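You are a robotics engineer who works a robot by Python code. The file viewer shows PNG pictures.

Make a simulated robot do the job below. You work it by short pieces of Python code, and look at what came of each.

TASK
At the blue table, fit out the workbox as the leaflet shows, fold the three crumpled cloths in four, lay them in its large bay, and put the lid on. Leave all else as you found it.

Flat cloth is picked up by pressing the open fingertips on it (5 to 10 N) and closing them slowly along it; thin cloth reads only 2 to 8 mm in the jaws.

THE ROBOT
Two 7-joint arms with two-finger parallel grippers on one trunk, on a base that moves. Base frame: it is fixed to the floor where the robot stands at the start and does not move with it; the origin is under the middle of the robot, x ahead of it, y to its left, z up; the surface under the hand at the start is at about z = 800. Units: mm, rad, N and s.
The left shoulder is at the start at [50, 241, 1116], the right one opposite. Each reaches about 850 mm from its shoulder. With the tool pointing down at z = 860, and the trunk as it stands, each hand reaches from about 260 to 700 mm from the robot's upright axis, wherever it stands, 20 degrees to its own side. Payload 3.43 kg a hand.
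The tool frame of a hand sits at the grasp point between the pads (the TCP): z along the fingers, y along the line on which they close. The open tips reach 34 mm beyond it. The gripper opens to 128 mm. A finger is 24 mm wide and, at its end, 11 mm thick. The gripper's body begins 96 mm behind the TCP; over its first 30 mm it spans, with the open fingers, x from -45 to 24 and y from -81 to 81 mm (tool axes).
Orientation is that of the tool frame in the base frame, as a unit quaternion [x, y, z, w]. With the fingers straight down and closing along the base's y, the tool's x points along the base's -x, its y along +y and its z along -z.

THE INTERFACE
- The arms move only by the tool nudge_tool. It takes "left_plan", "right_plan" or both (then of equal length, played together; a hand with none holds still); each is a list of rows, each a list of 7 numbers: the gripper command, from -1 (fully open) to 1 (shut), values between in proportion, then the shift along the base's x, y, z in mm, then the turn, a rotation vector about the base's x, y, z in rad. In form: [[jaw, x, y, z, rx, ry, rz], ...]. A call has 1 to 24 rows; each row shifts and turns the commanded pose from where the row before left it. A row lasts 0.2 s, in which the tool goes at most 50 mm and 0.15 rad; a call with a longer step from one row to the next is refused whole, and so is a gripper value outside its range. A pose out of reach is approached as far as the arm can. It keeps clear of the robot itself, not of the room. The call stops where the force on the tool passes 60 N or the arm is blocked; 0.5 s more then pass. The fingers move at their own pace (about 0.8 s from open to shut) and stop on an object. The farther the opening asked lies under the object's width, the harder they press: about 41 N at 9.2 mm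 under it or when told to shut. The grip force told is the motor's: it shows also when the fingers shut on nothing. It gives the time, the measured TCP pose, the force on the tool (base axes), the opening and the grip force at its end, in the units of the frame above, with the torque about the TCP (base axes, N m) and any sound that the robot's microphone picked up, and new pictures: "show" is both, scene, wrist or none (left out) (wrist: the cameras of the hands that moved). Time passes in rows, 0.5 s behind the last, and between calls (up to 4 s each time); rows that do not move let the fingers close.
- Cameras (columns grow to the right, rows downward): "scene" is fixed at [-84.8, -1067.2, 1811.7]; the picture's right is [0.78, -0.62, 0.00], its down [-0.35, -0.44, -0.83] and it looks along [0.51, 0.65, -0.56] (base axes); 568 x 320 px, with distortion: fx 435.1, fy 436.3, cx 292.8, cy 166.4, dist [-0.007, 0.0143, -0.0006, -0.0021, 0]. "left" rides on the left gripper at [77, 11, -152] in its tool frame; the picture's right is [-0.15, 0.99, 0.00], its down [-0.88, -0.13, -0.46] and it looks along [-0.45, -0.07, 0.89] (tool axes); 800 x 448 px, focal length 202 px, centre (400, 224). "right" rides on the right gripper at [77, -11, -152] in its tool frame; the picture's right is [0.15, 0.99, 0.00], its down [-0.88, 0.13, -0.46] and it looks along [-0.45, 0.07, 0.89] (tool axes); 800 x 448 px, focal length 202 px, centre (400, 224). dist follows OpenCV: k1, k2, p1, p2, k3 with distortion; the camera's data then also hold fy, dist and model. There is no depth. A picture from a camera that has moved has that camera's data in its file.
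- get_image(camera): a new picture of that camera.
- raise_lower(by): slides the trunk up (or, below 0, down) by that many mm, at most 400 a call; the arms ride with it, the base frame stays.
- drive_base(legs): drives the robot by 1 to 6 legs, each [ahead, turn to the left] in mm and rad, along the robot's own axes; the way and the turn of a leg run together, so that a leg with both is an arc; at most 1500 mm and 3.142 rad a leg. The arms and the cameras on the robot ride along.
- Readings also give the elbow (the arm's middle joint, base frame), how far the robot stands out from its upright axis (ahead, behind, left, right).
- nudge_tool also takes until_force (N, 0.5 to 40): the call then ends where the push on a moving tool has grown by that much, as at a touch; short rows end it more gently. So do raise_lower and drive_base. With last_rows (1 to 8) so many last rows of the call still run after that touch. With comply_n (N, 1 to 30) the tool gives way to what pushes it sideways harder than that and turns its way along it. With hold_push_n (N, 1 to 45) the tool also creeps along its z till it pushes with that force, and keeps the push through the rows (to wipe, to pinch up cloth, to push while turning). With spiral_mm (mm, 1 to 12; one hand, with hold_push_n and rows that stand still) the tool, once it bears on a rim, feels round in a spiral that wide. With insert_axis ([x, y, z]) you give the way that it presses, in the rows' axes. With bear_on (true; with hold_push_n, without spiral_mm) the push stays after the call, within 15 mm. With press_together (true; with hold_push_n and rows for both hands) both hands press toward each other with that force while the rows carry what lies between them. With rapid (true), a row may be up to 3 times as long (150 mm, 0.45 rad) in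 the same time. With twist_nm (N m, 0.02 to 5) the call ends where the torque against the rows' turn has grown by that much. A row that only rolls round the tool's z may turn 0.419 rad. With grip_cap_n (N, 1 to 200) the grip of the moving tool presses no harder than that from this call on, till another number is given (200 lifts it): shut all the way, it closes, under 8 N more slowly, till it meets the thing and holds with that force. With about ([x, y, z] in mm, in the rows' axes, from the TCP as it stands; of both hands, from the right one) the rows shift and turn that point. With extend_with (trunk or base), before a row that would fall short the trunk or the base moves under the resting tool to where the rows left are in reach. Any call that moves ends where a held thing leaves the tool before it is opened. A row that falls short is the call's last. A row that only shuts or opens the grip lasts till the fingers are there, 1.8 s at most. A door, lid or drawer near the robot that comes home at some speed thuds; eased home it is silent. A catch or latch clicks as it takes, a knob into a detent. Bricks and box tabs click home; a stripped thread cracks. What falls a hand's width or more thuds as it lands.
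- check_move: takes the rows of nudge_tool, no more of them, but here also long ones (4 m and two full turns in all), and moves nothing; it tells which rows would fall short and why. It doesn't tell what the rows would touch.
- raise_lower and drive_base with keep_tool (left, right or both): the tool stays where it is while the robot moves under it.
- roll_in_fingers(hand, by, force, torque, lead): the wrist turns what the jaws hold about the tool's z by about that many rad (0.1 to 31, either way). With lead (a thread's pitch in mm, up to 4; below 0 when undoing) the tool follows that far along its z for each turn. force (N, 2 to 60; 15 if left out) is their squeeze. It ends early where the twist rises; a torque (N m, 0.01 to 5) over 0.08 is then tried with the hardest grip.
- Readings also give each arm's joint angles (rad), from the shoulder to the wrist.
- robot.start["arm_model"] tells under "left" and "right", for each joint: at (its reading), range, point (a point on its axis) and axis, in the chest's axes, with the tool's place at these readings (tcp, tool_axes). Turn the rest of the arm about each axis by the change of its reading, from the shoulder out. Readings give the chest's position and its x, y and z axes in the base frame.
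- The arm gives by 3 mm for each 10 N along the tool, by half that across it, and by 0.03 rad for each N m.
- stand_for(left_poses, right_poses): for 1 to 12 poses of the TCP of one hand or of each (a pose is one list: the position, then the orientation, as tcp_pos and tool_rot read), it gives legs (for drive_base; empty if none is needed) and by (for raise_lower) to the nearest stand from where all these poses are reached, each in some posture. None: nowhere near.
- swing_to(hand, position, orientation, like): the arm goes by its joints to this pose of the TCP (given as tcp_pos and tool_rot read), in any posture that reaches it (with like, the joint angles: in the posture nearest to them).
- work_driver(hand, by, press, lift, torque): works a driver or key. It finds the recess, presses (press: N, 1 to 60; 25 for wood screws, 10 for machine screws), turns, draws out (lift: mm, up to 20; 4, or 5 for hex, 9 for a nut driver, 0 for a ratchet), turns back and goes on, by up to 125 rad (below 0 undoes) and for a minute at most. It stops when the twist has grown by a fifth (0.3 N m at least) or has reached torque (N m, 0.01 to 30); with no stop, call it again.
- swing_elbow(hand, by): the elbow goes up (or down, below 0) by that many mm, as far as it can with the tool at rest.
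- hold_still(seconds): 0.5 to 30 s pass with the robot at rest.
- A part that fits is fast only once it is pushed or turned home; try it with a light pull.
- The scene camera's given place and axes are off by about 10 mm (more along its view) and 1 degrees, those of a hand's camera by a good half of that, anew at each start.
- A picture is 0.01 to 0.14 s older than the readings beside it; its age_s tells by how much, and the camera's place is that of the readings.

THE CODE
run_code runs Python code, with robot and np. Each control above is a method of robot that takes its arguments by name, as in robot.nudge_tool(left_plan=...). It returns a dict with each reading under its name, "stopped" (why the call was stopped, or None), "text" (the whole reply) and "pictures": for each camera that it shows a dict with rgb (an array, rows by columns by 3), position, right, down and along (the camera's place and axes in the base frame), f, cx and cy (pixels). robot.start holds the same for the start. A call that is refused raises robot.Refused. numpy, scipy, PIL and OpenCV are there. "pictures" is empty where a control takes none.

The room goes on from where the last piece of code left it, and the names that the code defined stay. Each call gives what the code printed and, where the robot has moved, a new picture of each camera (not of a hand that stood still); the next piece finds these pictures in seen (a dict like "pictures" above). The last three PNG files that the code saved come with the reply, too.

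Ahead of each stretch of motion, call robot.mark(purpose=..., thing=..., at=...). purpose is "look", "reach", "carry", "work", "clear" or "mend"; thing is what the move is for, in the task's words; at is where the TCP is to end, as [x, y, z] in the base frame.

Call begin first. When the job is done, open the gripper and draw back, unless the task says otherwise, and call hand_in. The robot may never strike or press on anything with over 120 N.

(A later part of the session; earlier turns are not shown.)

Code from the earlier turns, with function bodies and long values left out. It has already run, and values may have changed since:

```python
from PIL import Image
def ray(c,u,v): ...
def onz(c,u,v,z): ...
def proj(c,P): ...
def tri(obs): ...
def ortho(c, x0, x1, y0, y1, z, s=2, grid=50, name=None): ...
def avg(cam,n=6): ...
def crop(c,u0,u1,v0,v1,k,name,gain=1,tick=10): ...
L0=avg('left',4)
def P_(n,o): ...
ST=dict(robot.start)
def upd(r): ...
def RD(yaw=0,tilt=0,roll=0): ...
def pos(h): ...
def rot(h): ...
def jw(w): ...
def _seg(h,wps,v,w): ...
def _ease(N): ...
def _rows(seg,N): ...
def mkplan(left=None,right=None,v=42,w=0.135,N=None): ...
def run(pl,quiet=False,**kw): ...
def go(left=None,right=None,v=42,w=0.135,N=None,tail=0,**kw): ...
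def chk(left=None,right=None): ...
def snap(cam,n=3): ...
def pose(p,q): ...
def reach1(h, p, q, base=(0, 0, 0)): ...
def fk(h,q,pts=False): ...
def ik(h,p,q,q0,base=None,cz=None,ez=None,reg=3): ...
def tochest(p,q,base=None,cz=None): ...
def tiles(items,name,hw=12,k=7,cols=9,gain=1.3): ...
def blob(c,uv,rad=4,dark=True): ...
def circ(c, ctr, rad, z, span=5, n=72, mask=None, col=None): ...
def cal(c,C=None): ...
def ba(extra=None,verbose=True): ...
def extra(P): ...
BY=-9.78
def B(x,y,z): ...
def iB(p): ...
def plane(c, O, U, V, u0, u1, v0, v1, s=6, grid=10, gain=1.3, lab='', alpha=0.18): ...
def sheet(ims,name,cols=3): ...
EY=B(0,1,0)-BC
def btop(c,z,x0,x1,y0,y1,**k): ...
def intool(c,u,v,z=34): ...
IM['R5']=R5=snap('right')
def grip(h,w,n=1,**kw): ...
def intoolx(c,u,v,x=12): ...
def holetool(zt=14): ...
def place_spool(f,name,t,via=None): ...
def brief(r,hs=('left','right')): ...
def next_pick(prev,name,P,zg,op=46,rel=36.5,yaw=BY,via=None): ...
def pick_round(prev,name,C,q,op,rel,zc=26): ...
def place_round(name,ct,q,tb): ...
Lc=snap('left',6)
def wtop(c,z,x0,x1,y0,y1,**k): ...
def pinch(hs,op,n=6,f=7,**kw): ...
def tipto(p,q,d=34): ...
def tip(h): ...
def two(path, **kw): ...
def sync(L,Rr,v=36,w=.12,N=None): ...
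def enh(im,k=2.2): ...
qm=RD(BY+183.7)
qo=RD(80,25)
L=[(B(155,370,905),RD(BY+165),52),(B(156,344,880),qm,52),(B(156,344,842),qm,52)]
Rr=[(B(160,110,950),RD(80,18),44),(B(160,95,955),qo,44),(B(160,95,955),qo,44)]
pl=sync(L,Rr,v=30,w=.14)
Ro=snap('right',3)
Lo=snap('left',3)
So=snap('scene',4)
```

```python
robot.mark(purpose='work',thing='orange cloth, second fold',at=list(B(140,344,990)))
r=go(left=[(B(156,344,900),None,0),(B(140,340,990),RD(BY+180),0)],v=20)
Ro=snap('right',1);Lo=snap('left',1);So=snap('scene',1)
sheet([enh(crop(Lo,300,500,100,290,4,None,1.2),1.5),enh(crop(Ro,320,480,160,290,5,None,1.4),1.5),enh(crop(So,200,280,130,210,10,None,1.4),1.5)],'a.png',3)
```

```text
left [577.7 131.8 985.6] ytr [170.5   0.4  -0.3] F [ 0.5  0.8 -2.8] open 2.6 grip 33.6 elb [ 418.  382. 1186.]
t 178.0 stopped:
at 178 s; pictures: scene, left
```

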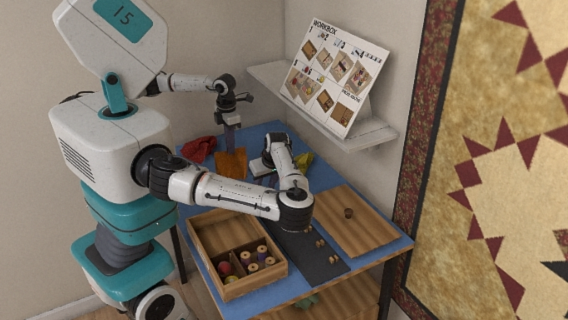

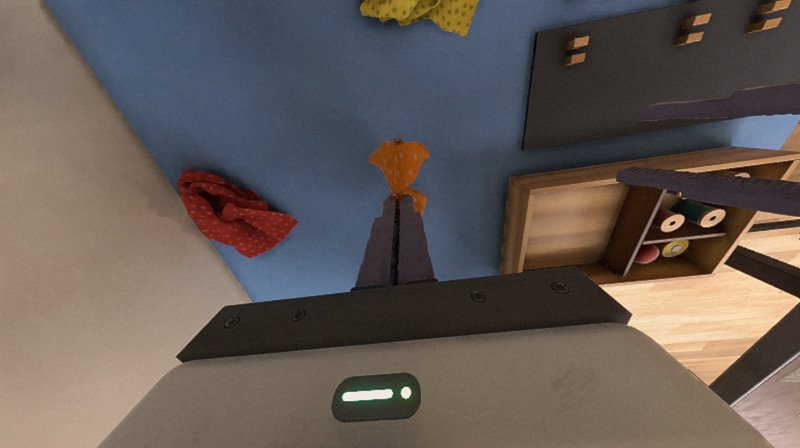

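View /workdir/runs/start0/a.png

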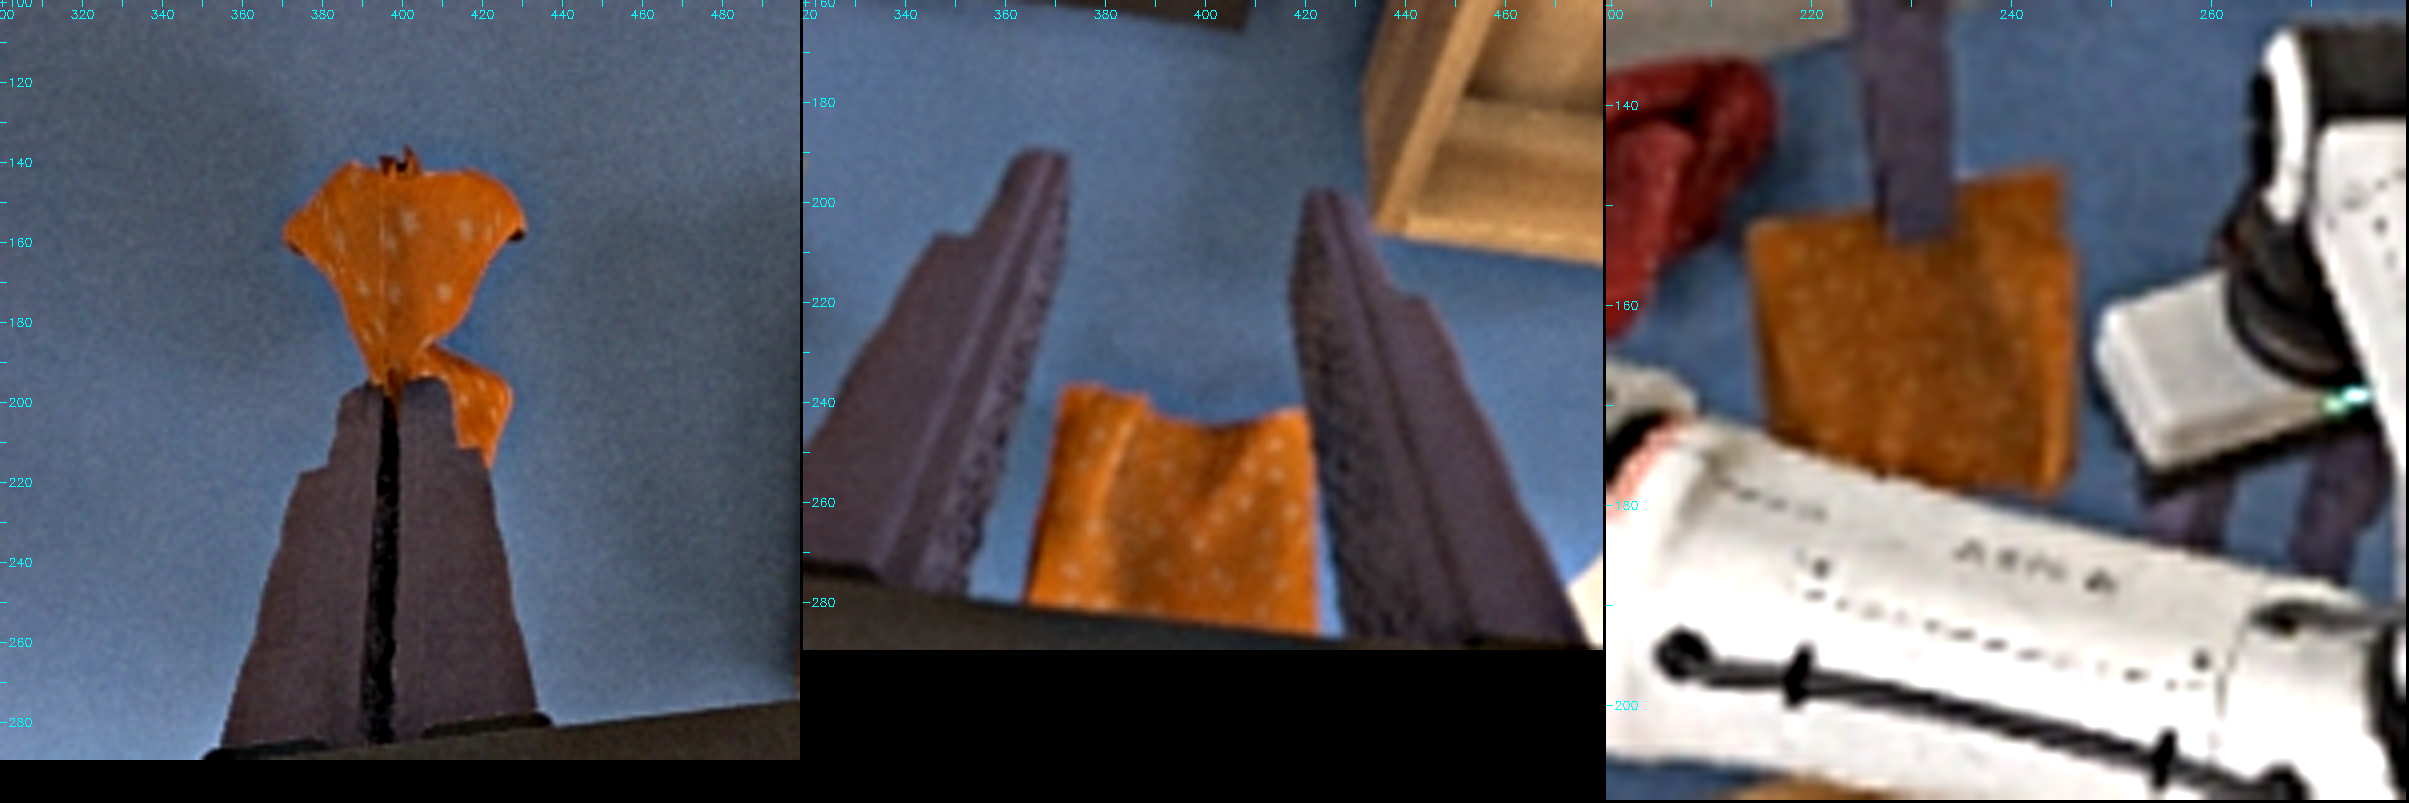

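```python
qp=RD(BY+180)
w=[(tipto(B(x,y,z),qp),qp,0) for x,y,z in((0,385,950),(-42,385,942),(-45,358,920),(-45,285,850),(-45,218,816))]
pl=mkplan(left=w,v=26);print(len(pl['left_plan']),robot.check_move(**pl)['text'])
robot.mark(purpose='carry',thing='orange cloth, folded',at=list(w[-1][0]))
r=run(pl)
Lo=snap('left',2)
a=enh(btop(Lo,806,-130,50,160,400,s=3.5,grid=25,gain=1.2),1.5)
robot.mark(purpose='clear',thing='orange cloth, folded',at=list(B(-30,250,940)))
r=run({'left_plan':[[jw(44),0,0,0,0,0,0]]*2},quiet=True)
r=go(left=[(pos('left')+[0,0,45],None,44),(B(-25,262,945),None,44)],v=28)
Lo=snap('left',3)
sheet([a,enh(btop(Lo,806,-130,50,160,400,s=3.5,grid=25,gain=1.2),1.5)],'a.png',2)
```

```text
18 every row is in reach
left [374.   42.7 850.1] ytr [170.   -0.1   0.2] F [ 0.4  2.2 -0.8] open 2.6 grip 32.7 elb [ 406.  342. 1082.]
t 183.3 stopped:  
left [402.3  82.8 944.4] ytr [170.1  -0.1   0.3] F [ 0.   0.7 -2.5] open 44.2 grip 0.0 elb [ 409.  381. 1133.]
t 185.7 stopped:
at 186 s; pictures: scene, left, a.png
```

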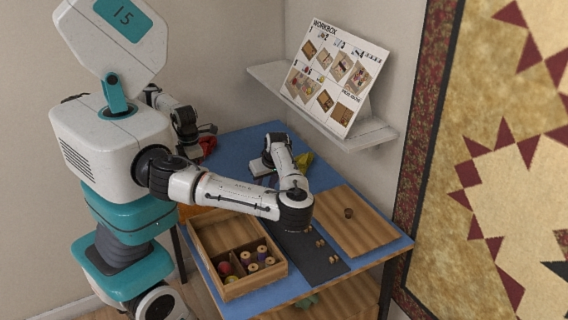

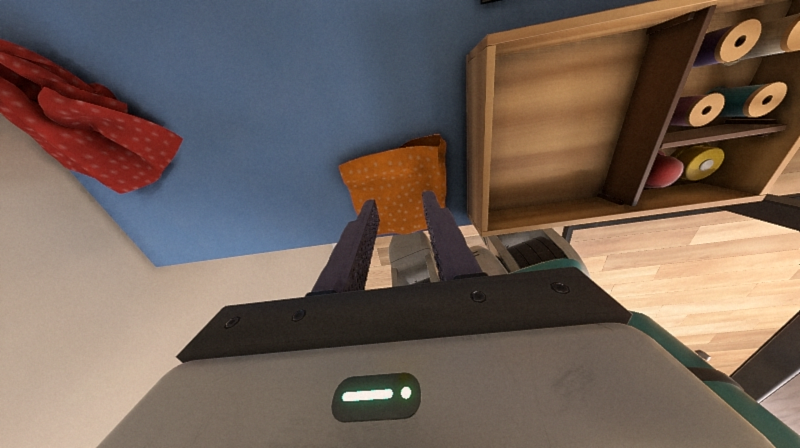

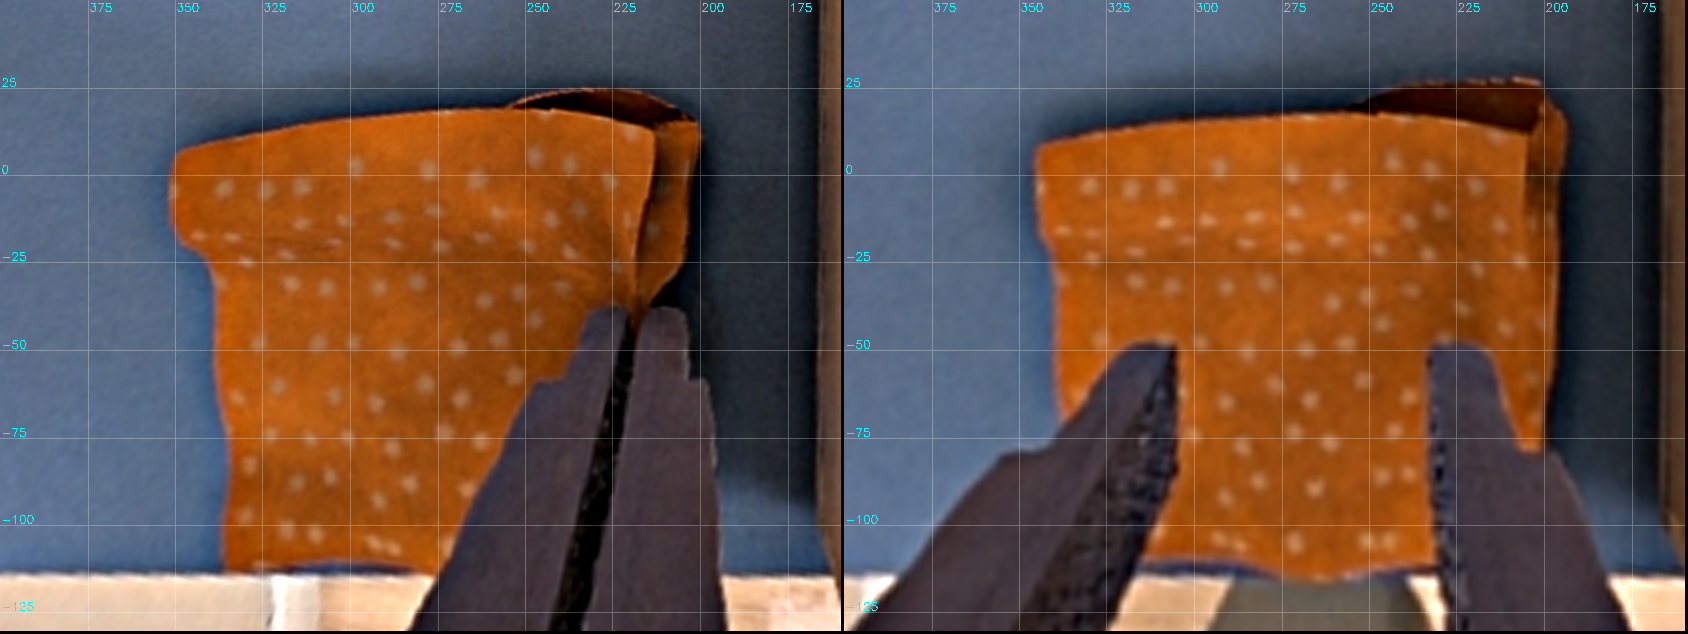

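```python
Lpark1=Lo
robot.mark(purpose='reach',thing='red cloth',at=list(B(80,570,940)))
w=[(B(85,575,940),RD(105),38)]
pl=mkplan(left=w,v=40);print(len(pl['left_plan']),robot.check_move(**pl)['text'])
r=run(pl);print(iB(ST['left_elbow']))
Lr=snap('left',5)
sheet([enh(btop(c,806,10,250,520,760,s=2.6,grid=50,gain=g),1.4) for c,g in((Lr,1.4),(Lc,1.3),(L0,1.3),(Lo,1.4),(Ro,1.5),(R5,1.5))],'a.png',3)
```

```text
11 every row is in reach
left [563.3 372.7 940.6] ytr [105.    0.2  -0.1] F [-1.3  0.  -1.6] open 38.3 grip 0.0 elb [ 299.  514. 1175.]
t 188.3 stopped:  
[-199.6  669.5 1175. ]
at 188 s; pictures: scene, left, a.png
```

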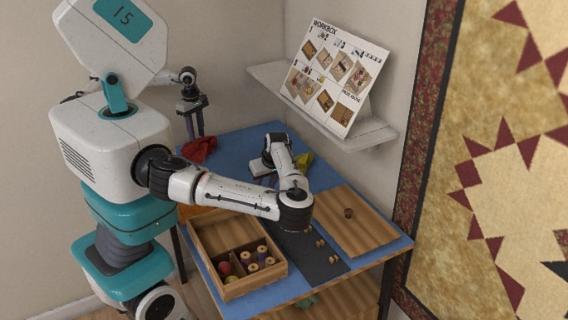

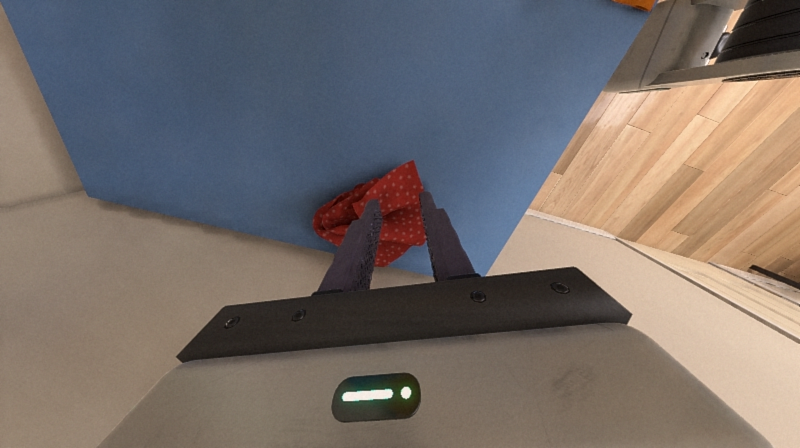

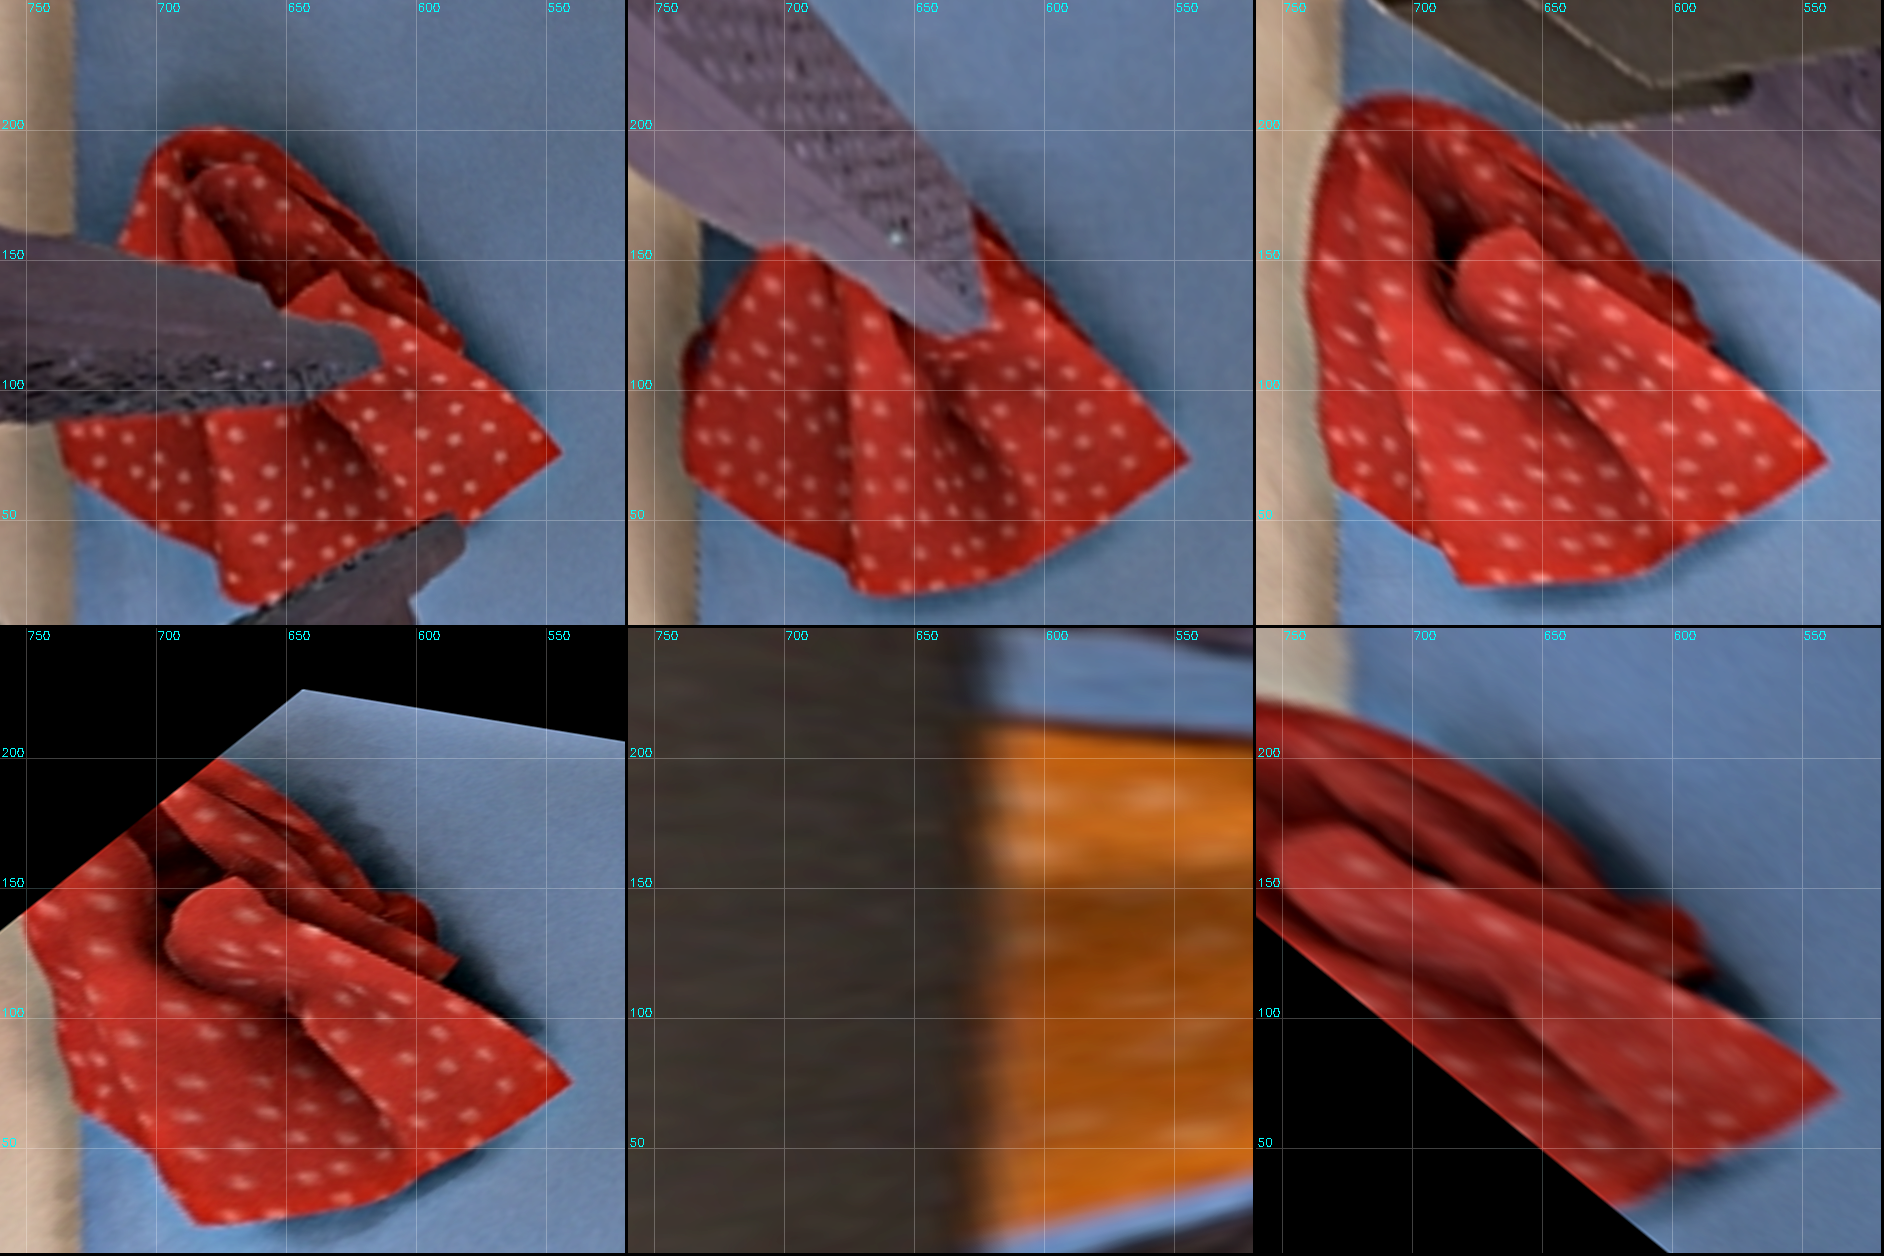

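```python
qa=RD(167)
robot.mark(purpose='reach',thing='red cloth',at=list(B(76.5,572,835)))
w=[(B(77,570,885),RD(160),40),(B(76.5,571,840),qa,40)]
pl=mkplan(left=w,v=28,w=.145);print(len(pl['left_plan']),robot.check_move(**pl)['text'])
r=run(pl,quiet=True)
r=pinch(['left'],40,n=6);print(iB(ST['left_elbow']))
if ST['left_opening']>0.8:
    robot.mark(purpose='work',thing='red cloth, draw out',at=list(B(125,240,860)))
    L=[(B(85,545,900),None,0),(B(120,400,950),None,0),(B(130,300,905),None,0),(B(130,235,858),None,0)]
    p=pos('right');Rr=[(p-EY*20,None),(p-EY*55,None),(p-EY*70,None),(p-EY*70,None)]
    pl=sync(L,Rr,v=30);print(len(pl['left_plan']),robot.check_move(**pl)['text'])
    r=run(pl)
    Lr=snap('left',3);Sr=snap('scene',4);Rr_=snap('right',2)
    sheet([enh(btop(c,806,-20,280,190,660,s=2,grid=50,gain=g),1.4) for c,g in((Lr,1.4),(Sr,1.5))],'a.png',2)
```

```text
11 every row is in reach
left [554.8 370.3 835.4] ytr [167.   -0.7  -0.2] F [-0.9  3.8  6.2] open 0.0 grip 24.7 elb [ 292.  509. 1129.]
t 194.6 stopped:  
[-205.6  663.4 1129. ]
at 195 s; pictures: scene, left
```

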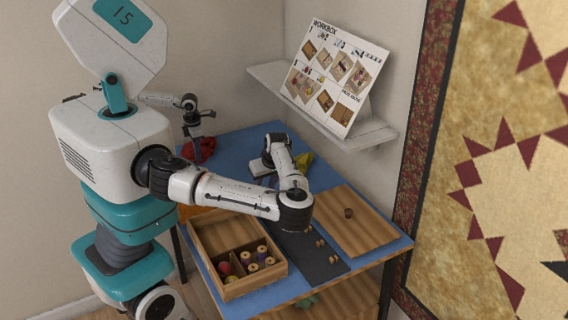

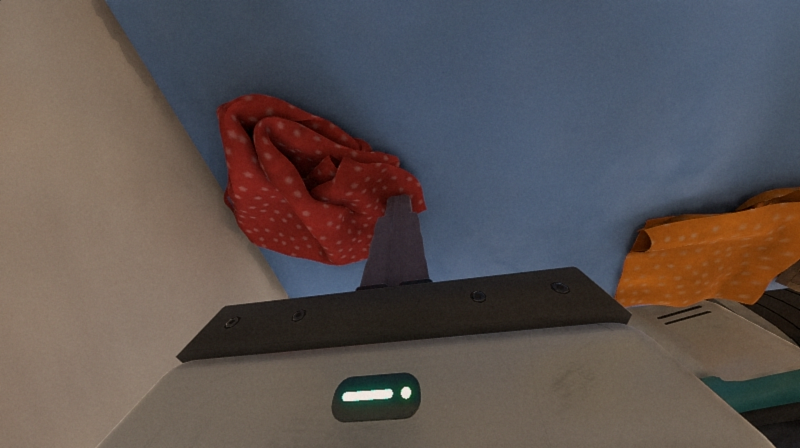

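```python
robot.mark(purpose='mend',thing='red cloth, pinch empty',at=list(B(76,560,835)))
qa=RD(167,0,-2)
go(left=[(pos('left')+[0,0,16],None,0),(B(76,562,862),qa,46)],N=4)
Lr=snap('left',4)
sheet([enh(btop(Lr,804,20,170,500,680,s=5,grid=10,gain=1.8),1.4)],'a.png')
```

```text
left [550.7 360.7 858. ] ytr [167.    0.5  -2. ] F [-0.7  2.  -1.6] open 46.2 grip 0.0 elb [ 297.1  508.  1136. ]
t 195.9 stopped:
at 196 s; pictures: scene, left, a.png
```

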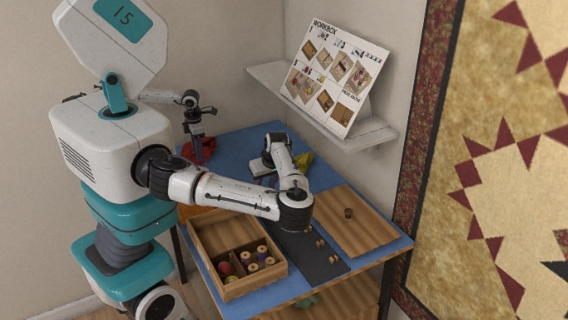

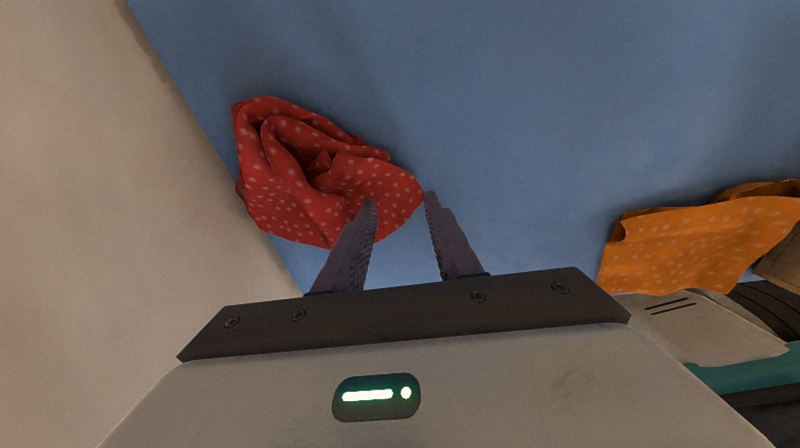

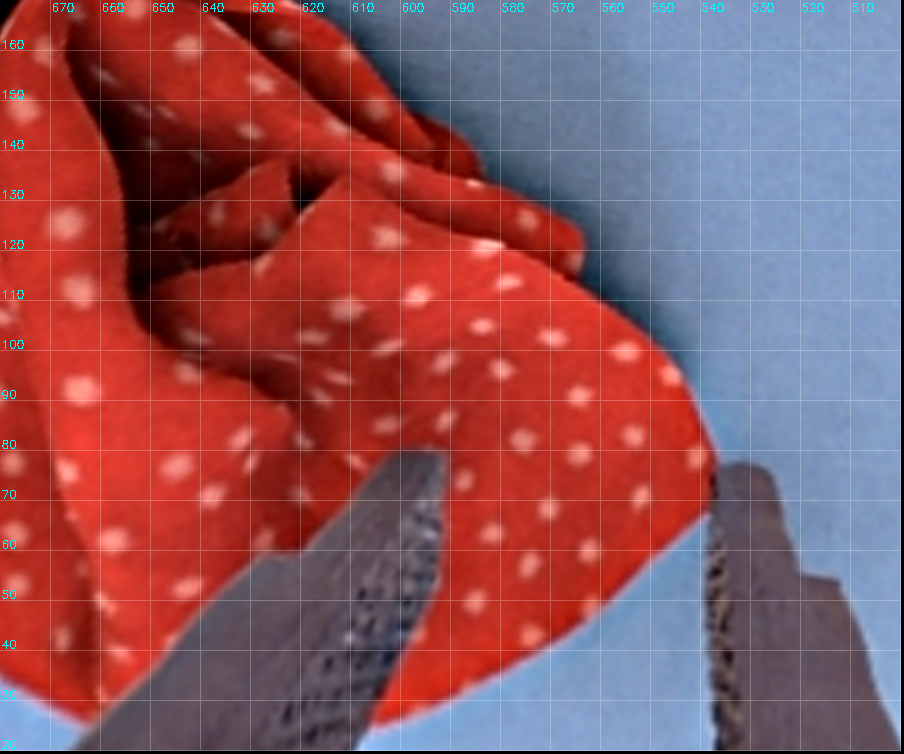

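```python
qa=RD(168,0,-2.3)
go(left=[(B(74,569,840),qa,44)],N=3,quiet=True)
r=pinch(['left'],44,n=7,f=8)
if ST['left_opening']>0.8:
    robot.mark(purpose='work',thing='red cloth, draw out',at=list(B(125,240,860)))
    L=[(B(85,545,900),None,0),(B(120,400,950),None,0),(B(130,300,905),None,0),(B(130,235,858),None,0)]
    p=pos('right');Rr=[(p-EY*20,None),(p-EY*55,None),(p-EY*70,None),(p-EY*70,None)]
    pl=sync(L,Rr,v=30);print(len(pl['left_plan']),robot.check_move(**pl)['text'])
    r=run(pl)
    Lr=snap('left',3);Sr=snap('scene',4);Rr_=snap('right',2)
    sheet([enh(btop(c,806,-20,280,190,660,s=2,grid=50,gain=g),1.4) for c,g in((Lr,1.4),(Sr,1.5))],'a.png',2)
```

```text
left [553.4 368.2 835.5] ytr [167.9  -0.1  -2.3] F [-0.8  1.4  7.5] open 2.0 grip 41.2 elb [ 295.  506. 1128.]
t 200.1 stopped:  
16 every row is in reach
left [547.7  30.3 853.1] ytr [167.9  -0.1  -2.2] F [-0.2  1.7 -1.2] open 2.0 grip 41.3 elb [ 425.  297. 1101.]
right [ 543.5 -180.9  955.2] ytr [80.1 24.8  0.3] F [ 1.  -0.5  0.2] open 44.2 grip 0.1 elb [ 334. -508. 1185.]
t 203.7 stopped:
at 204 s; pictures: scene, right, left, a.png
```

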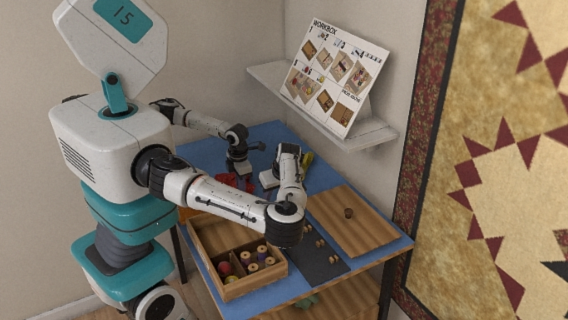

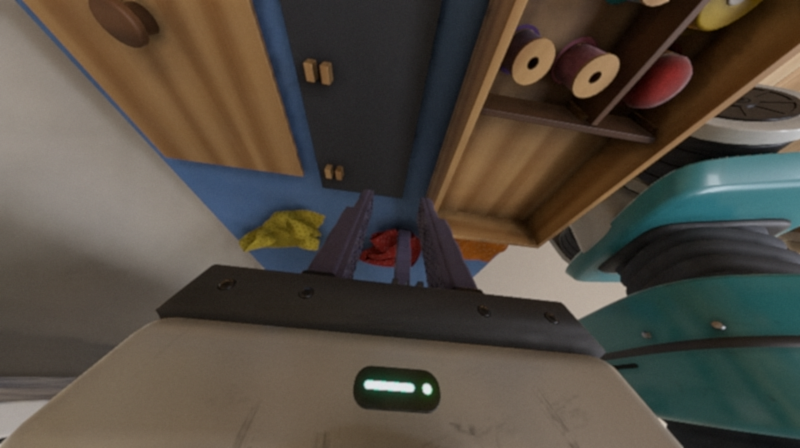

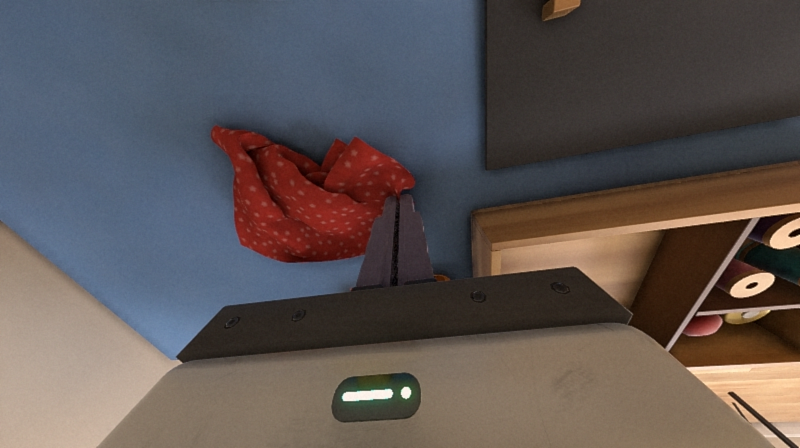

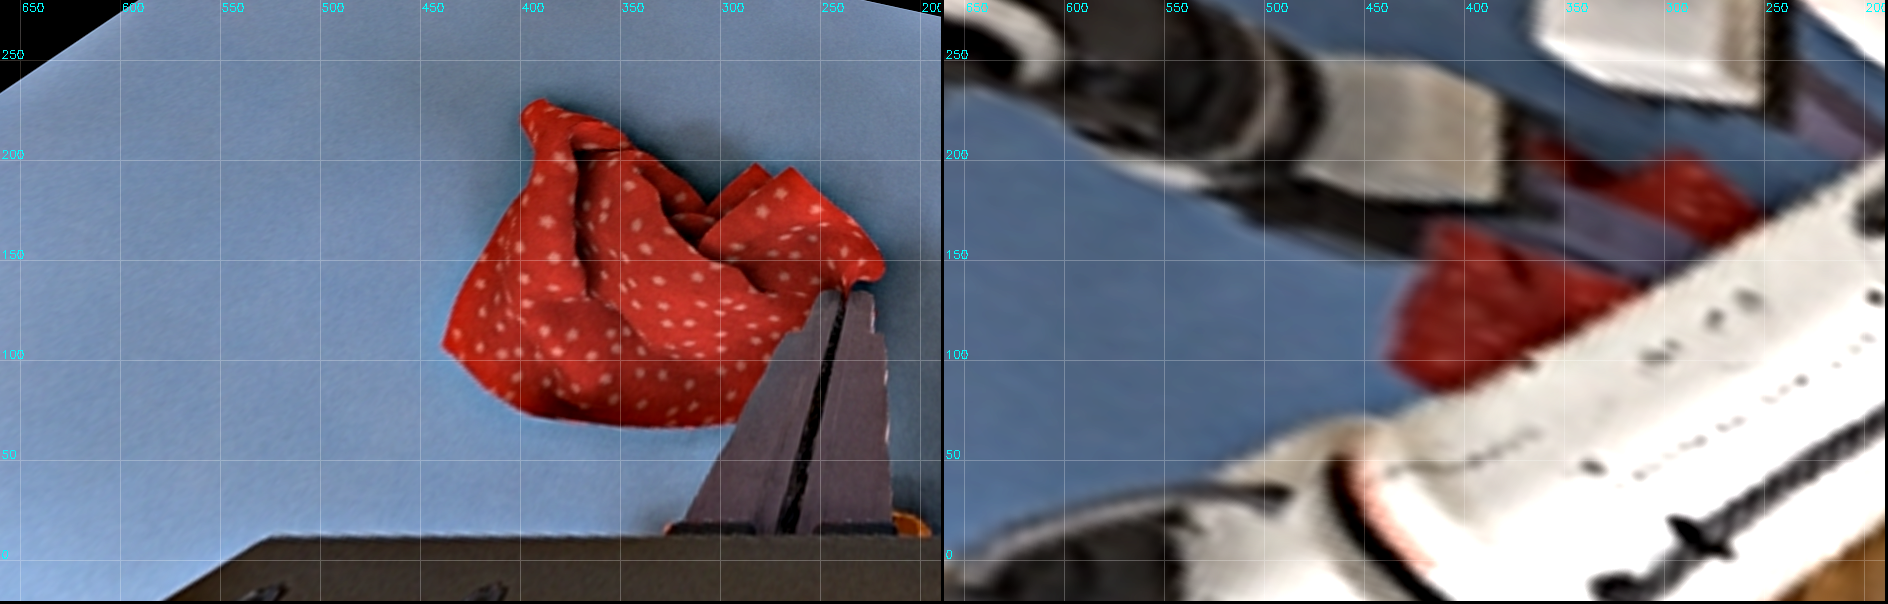

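```python
robot.mark(purpose='clear',thing='red cloth',at=list(B(120,300,930)))
r=run({'left_plan':[[jw(40),0,0,0,0,0,0]]*2},quiet=True)
robot.mark(purpose='reach',thing='red cloth, two corners',at=list(B(130,225,900)))
p=pos('right')
L=[(B(130,240,905),RD(166),40),(B(118,370,930),RD(140),40),(B(112,440,915),RD(115),40)]
Rr=[(p,None,40),(B(145,120,940),RD(80,12),40),(B(125,215,910),RD(70),40)]
pl=sync(L,Rr,v=36,w=.14);print(len(pl['left_plan']),robot.check_move(**pl)['text'])
r=run(pl)
Lr=snap('left',4);Rr_=snap('right',4)
sheet([enh(btop(c,805,30,260,190,470,s=3.3,grid=25,gain=g),1.4) for c,g in((Lr,1.5),(Rr_,1.6))],'a.png',2)
sheet([enh(crop(Lr,300,520,20,250,4,None,1.5),1.4),enh(crop(Rr_,300,520,120,300,4,None,1.7),1.4)],'b.png',2)
```

```text
11 every row is in reach
left [568.1 234.8 915.1] ytr [114.7   0.2  -0. ] F [ 0.7  0.6 -2.7] open 39.9 grip 0.0 elb [ 364.  455. 1149.]
right [541.1  10.7 910. ] ytr [70.  -0.1 -0.3] F [-0.7  1.1  0. ] open 40.3 grip 0.1 elb [ 505.  -287.  1152.9]
t 207.6 stopped:
at 208 s; pictures: scene, right, left, a.png, b.png
```

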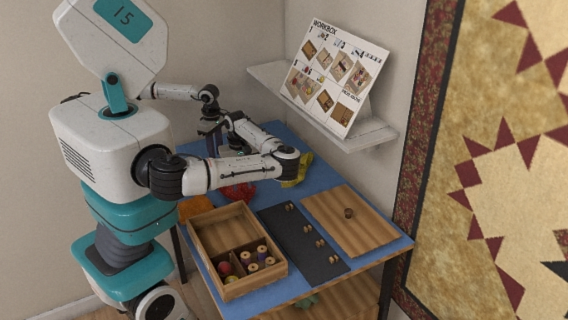

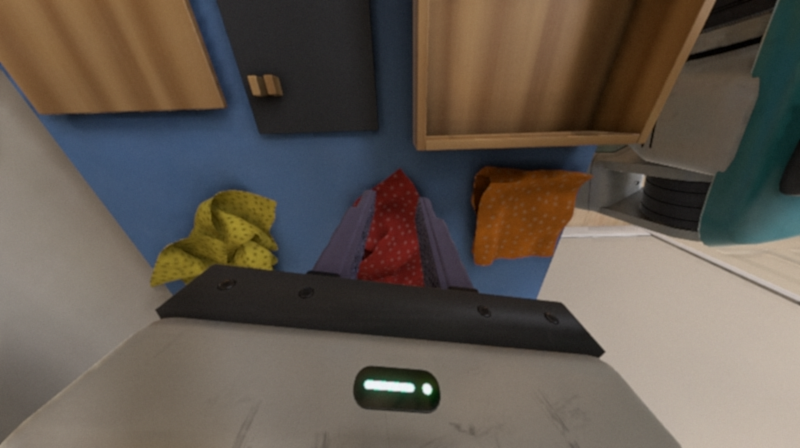

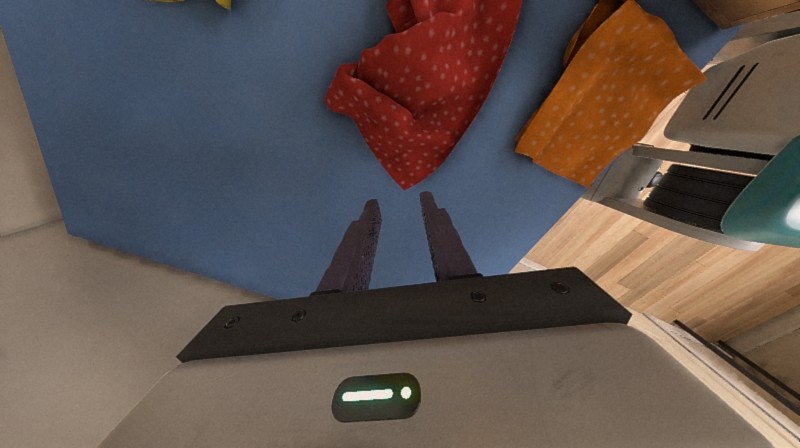

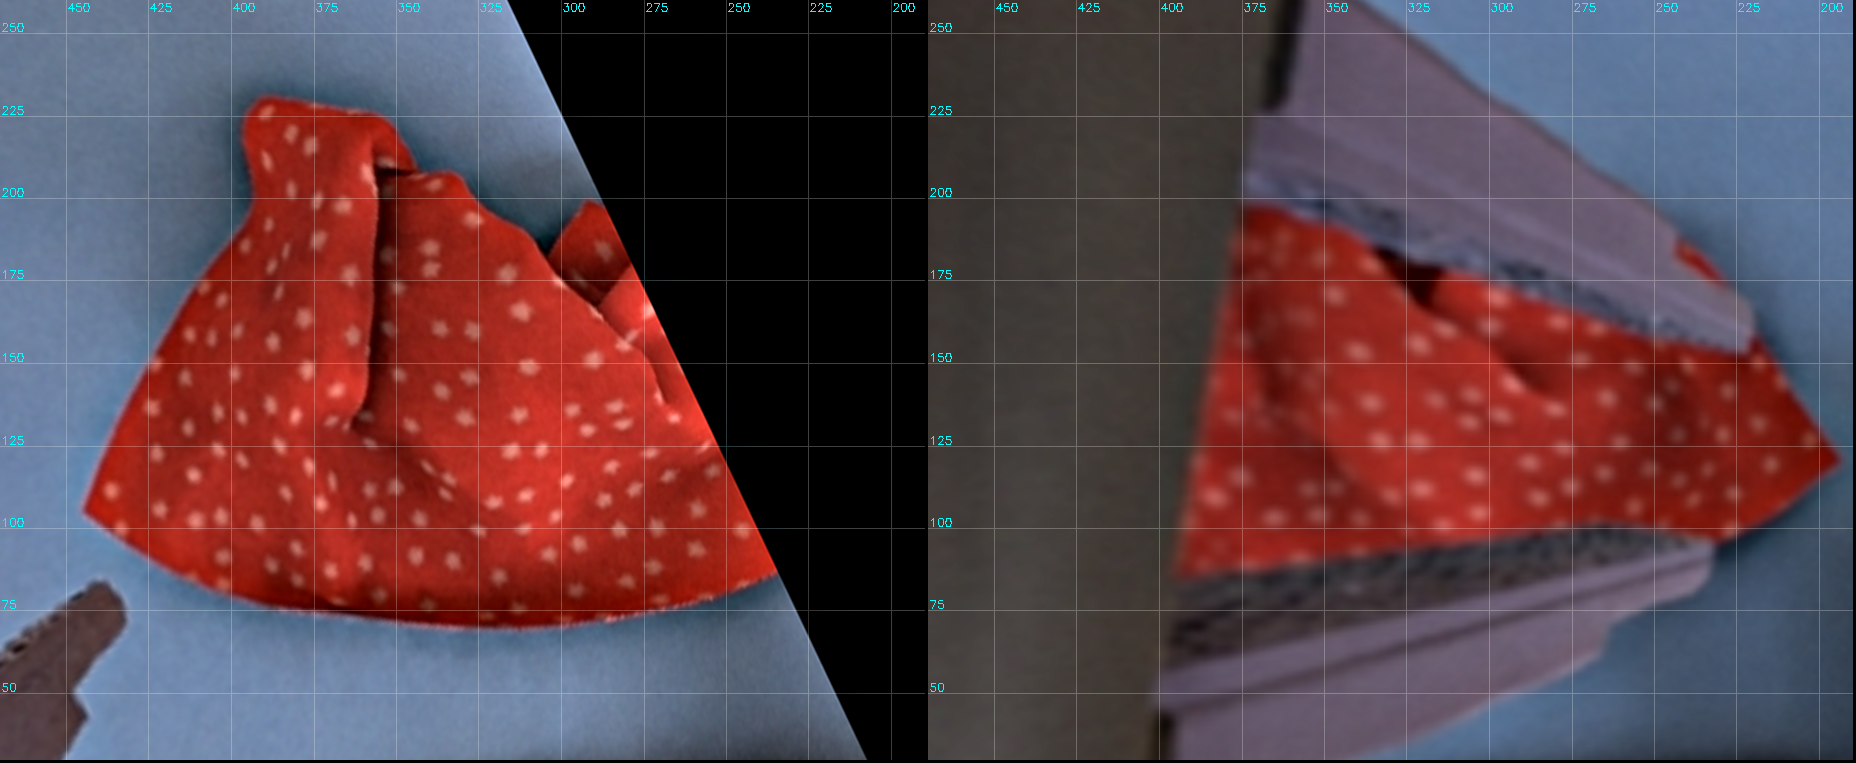

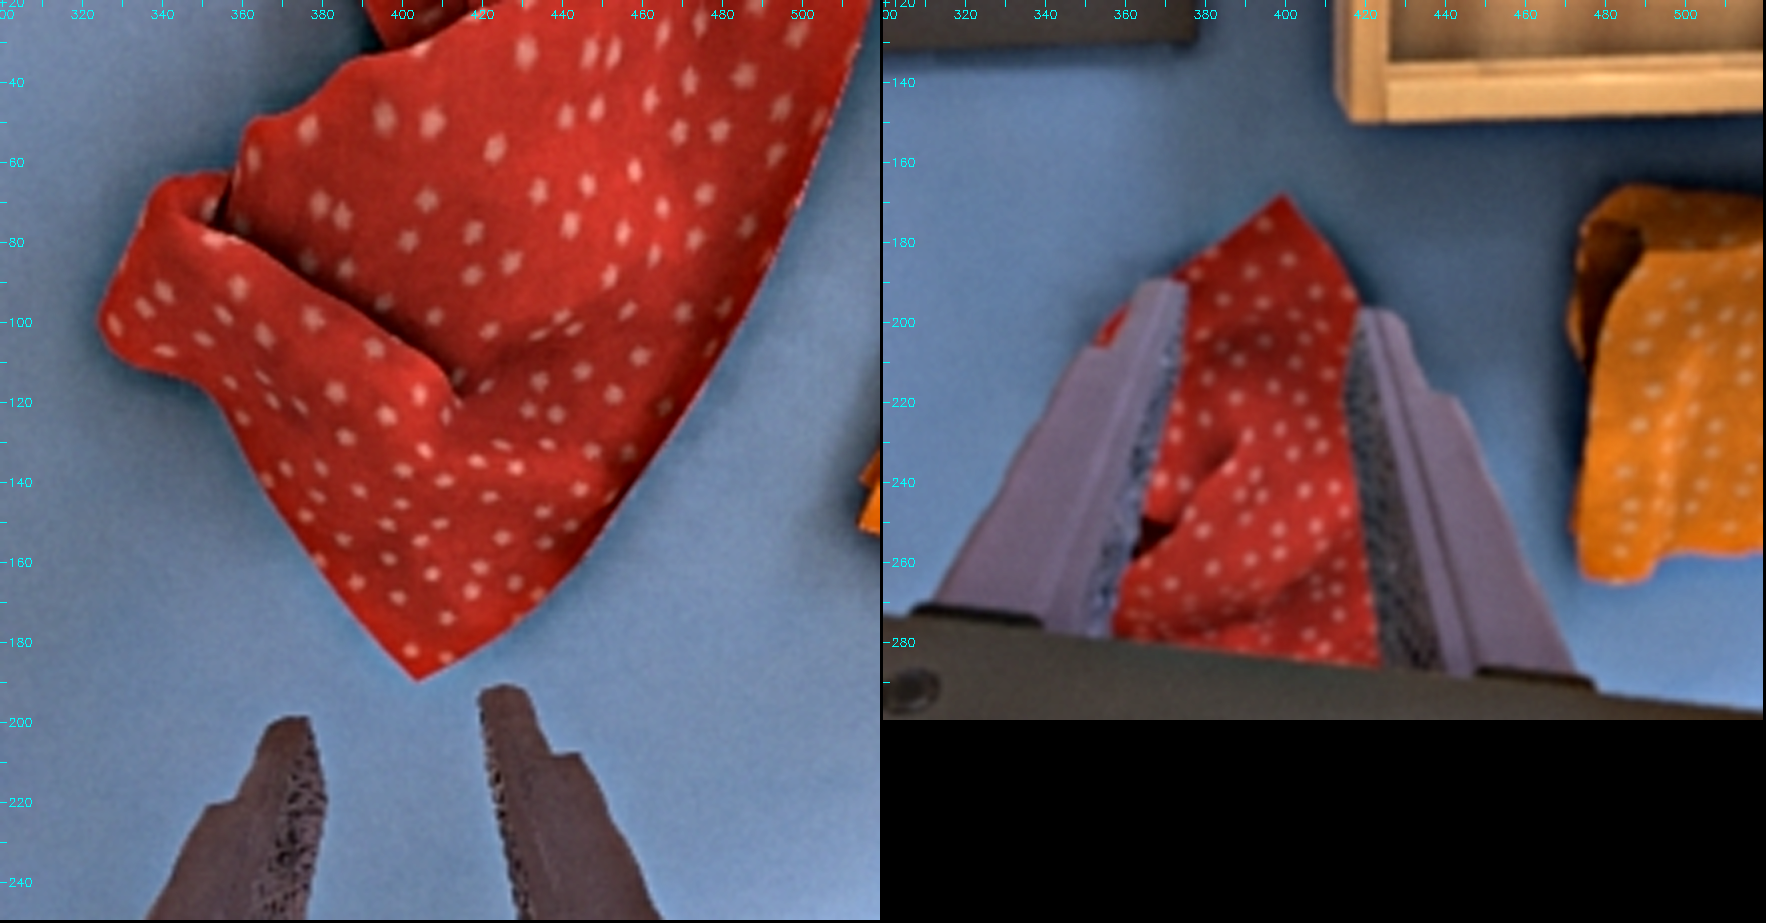

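```python
ql=RD(BY+61,0,-2);qr=RD(BY+125,0,-2)
L=[(B(119,420,875),ql,40),(B(120,417,840),ql,40)];Rr=[(B(133,222,875),qr,40),(B(133.5,223.5,840),qr,40)]
pl=sync(L,Rr,v=26,w=.145);print(len(pl['left_plan']),robot.check_move(**pl)['text'])
r=run(pl,quiet=True)
r=pinch(['left','right'],40,n=7,f=7.5)
Lr=snap('left',2);Rr_=snap('right',2)
sheet([enh(crop(Lr,300,520,100,290,4,None,1.5),1.4),enh(crop(Rr_,300,520,120,300,4,None,1.7),1.4)],'b.png',2)
```

```text
11 every row is in reach
left [570.8 210.5 835.3] ytr [51.6  0.3 -2.3] F [-1.1  2.4  7.3] open 0.0 grip 29.6 elb [ 369.  439. 1122.]
right [551.4  18.3 835.2] ytr [115.3   0.3  -1.6] F [-0.9  0.6  8.5] open 1.7 grip 40.8 elb [ 500. -277. 1125.]
t 223.5 stopped:
at 224 s; pictures: scene, right, left, b.png
```

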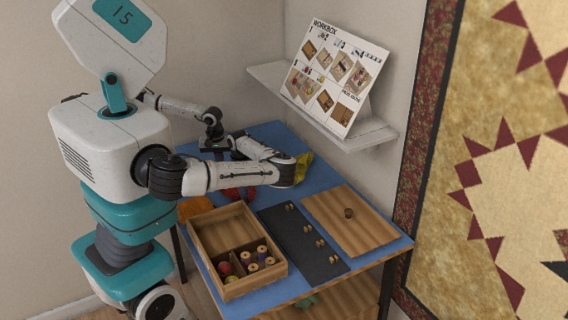

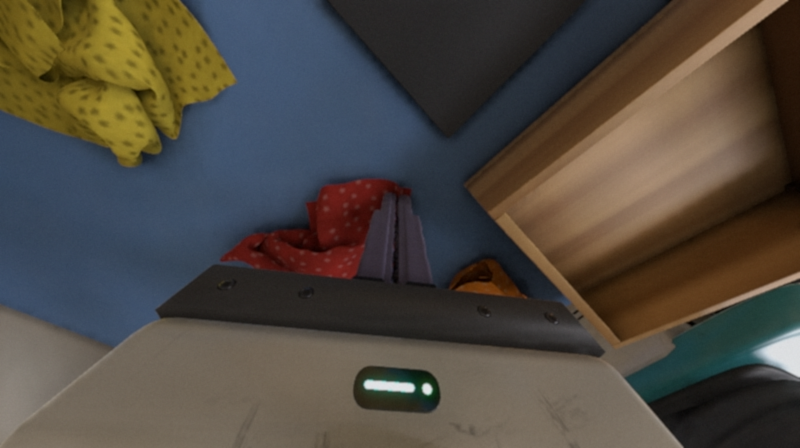

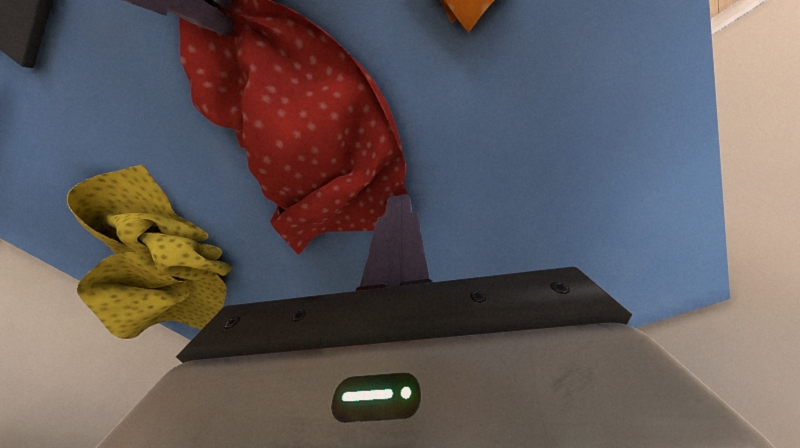

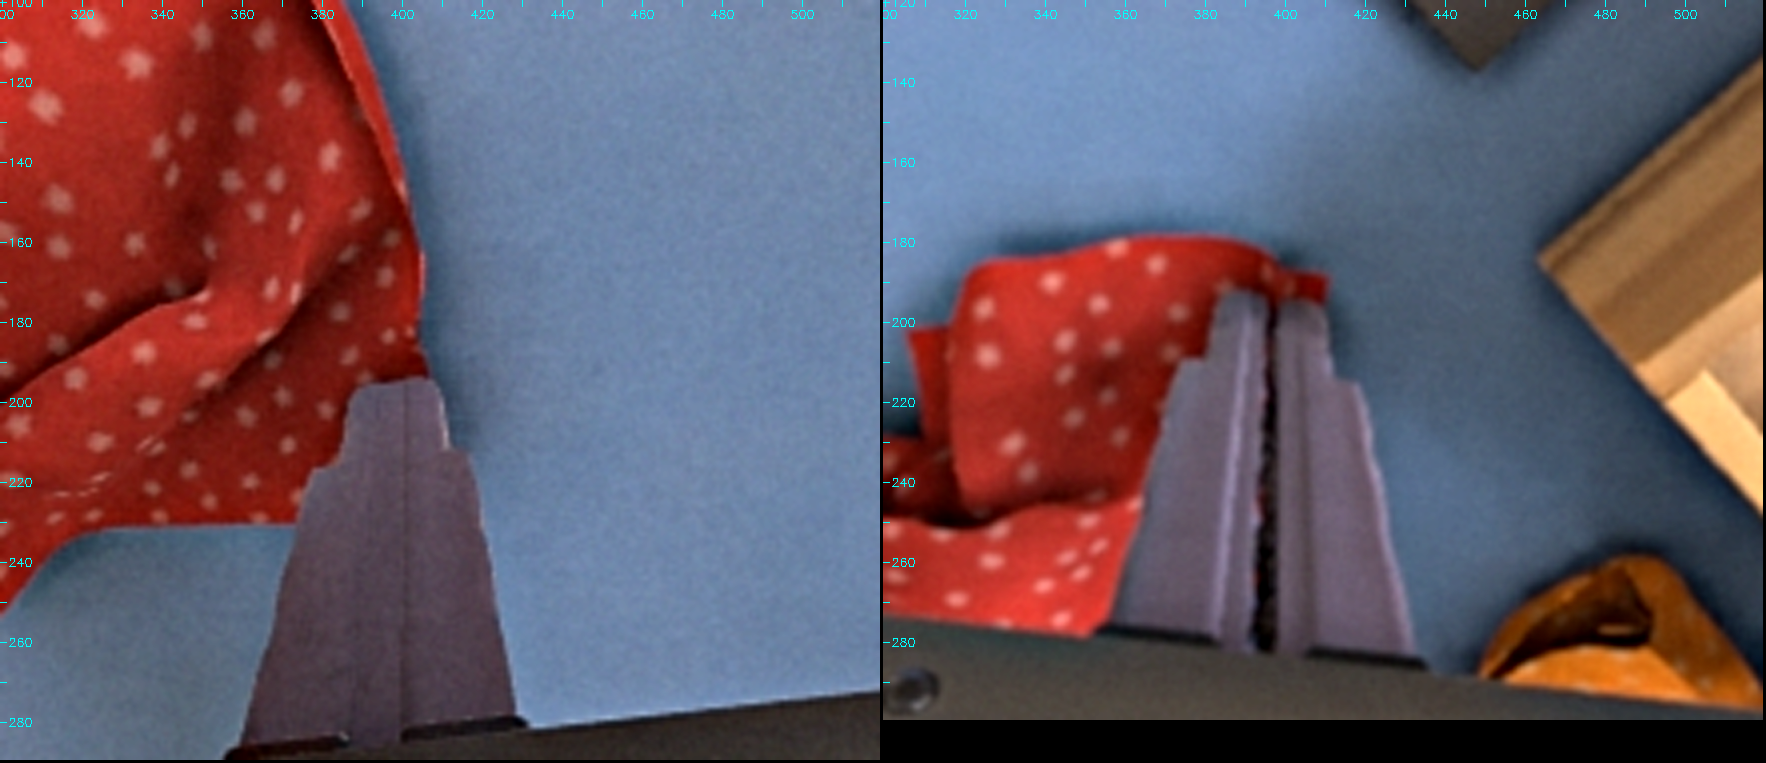

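```python
robot.mark(purpose='mend',thing='red cloth, left pinch empty',at=list(B(130,412,835)))
ql=RD(BY+61,0,-.3)
go(left=[(pos('left')+[0,0,16],None,0),(B(128,413,864),ql,46)],N=4)
Lr=snap('left',4)
sheet([enh(btop(Lr,803,60,220,350,480,s=5,grid=10,gain=1.8),1.4)],'a.png')
```

```text
left [578.5 205.4 858.3] ytr [51.1 -0.2 -0.2] F [-0.1 -0.1 -1.1] open 46.2 grip 0.1 elb [ 380.  429. 1132.]
t 225.5 stopped:
at 225 s; pictures: scene, left, a.png
```

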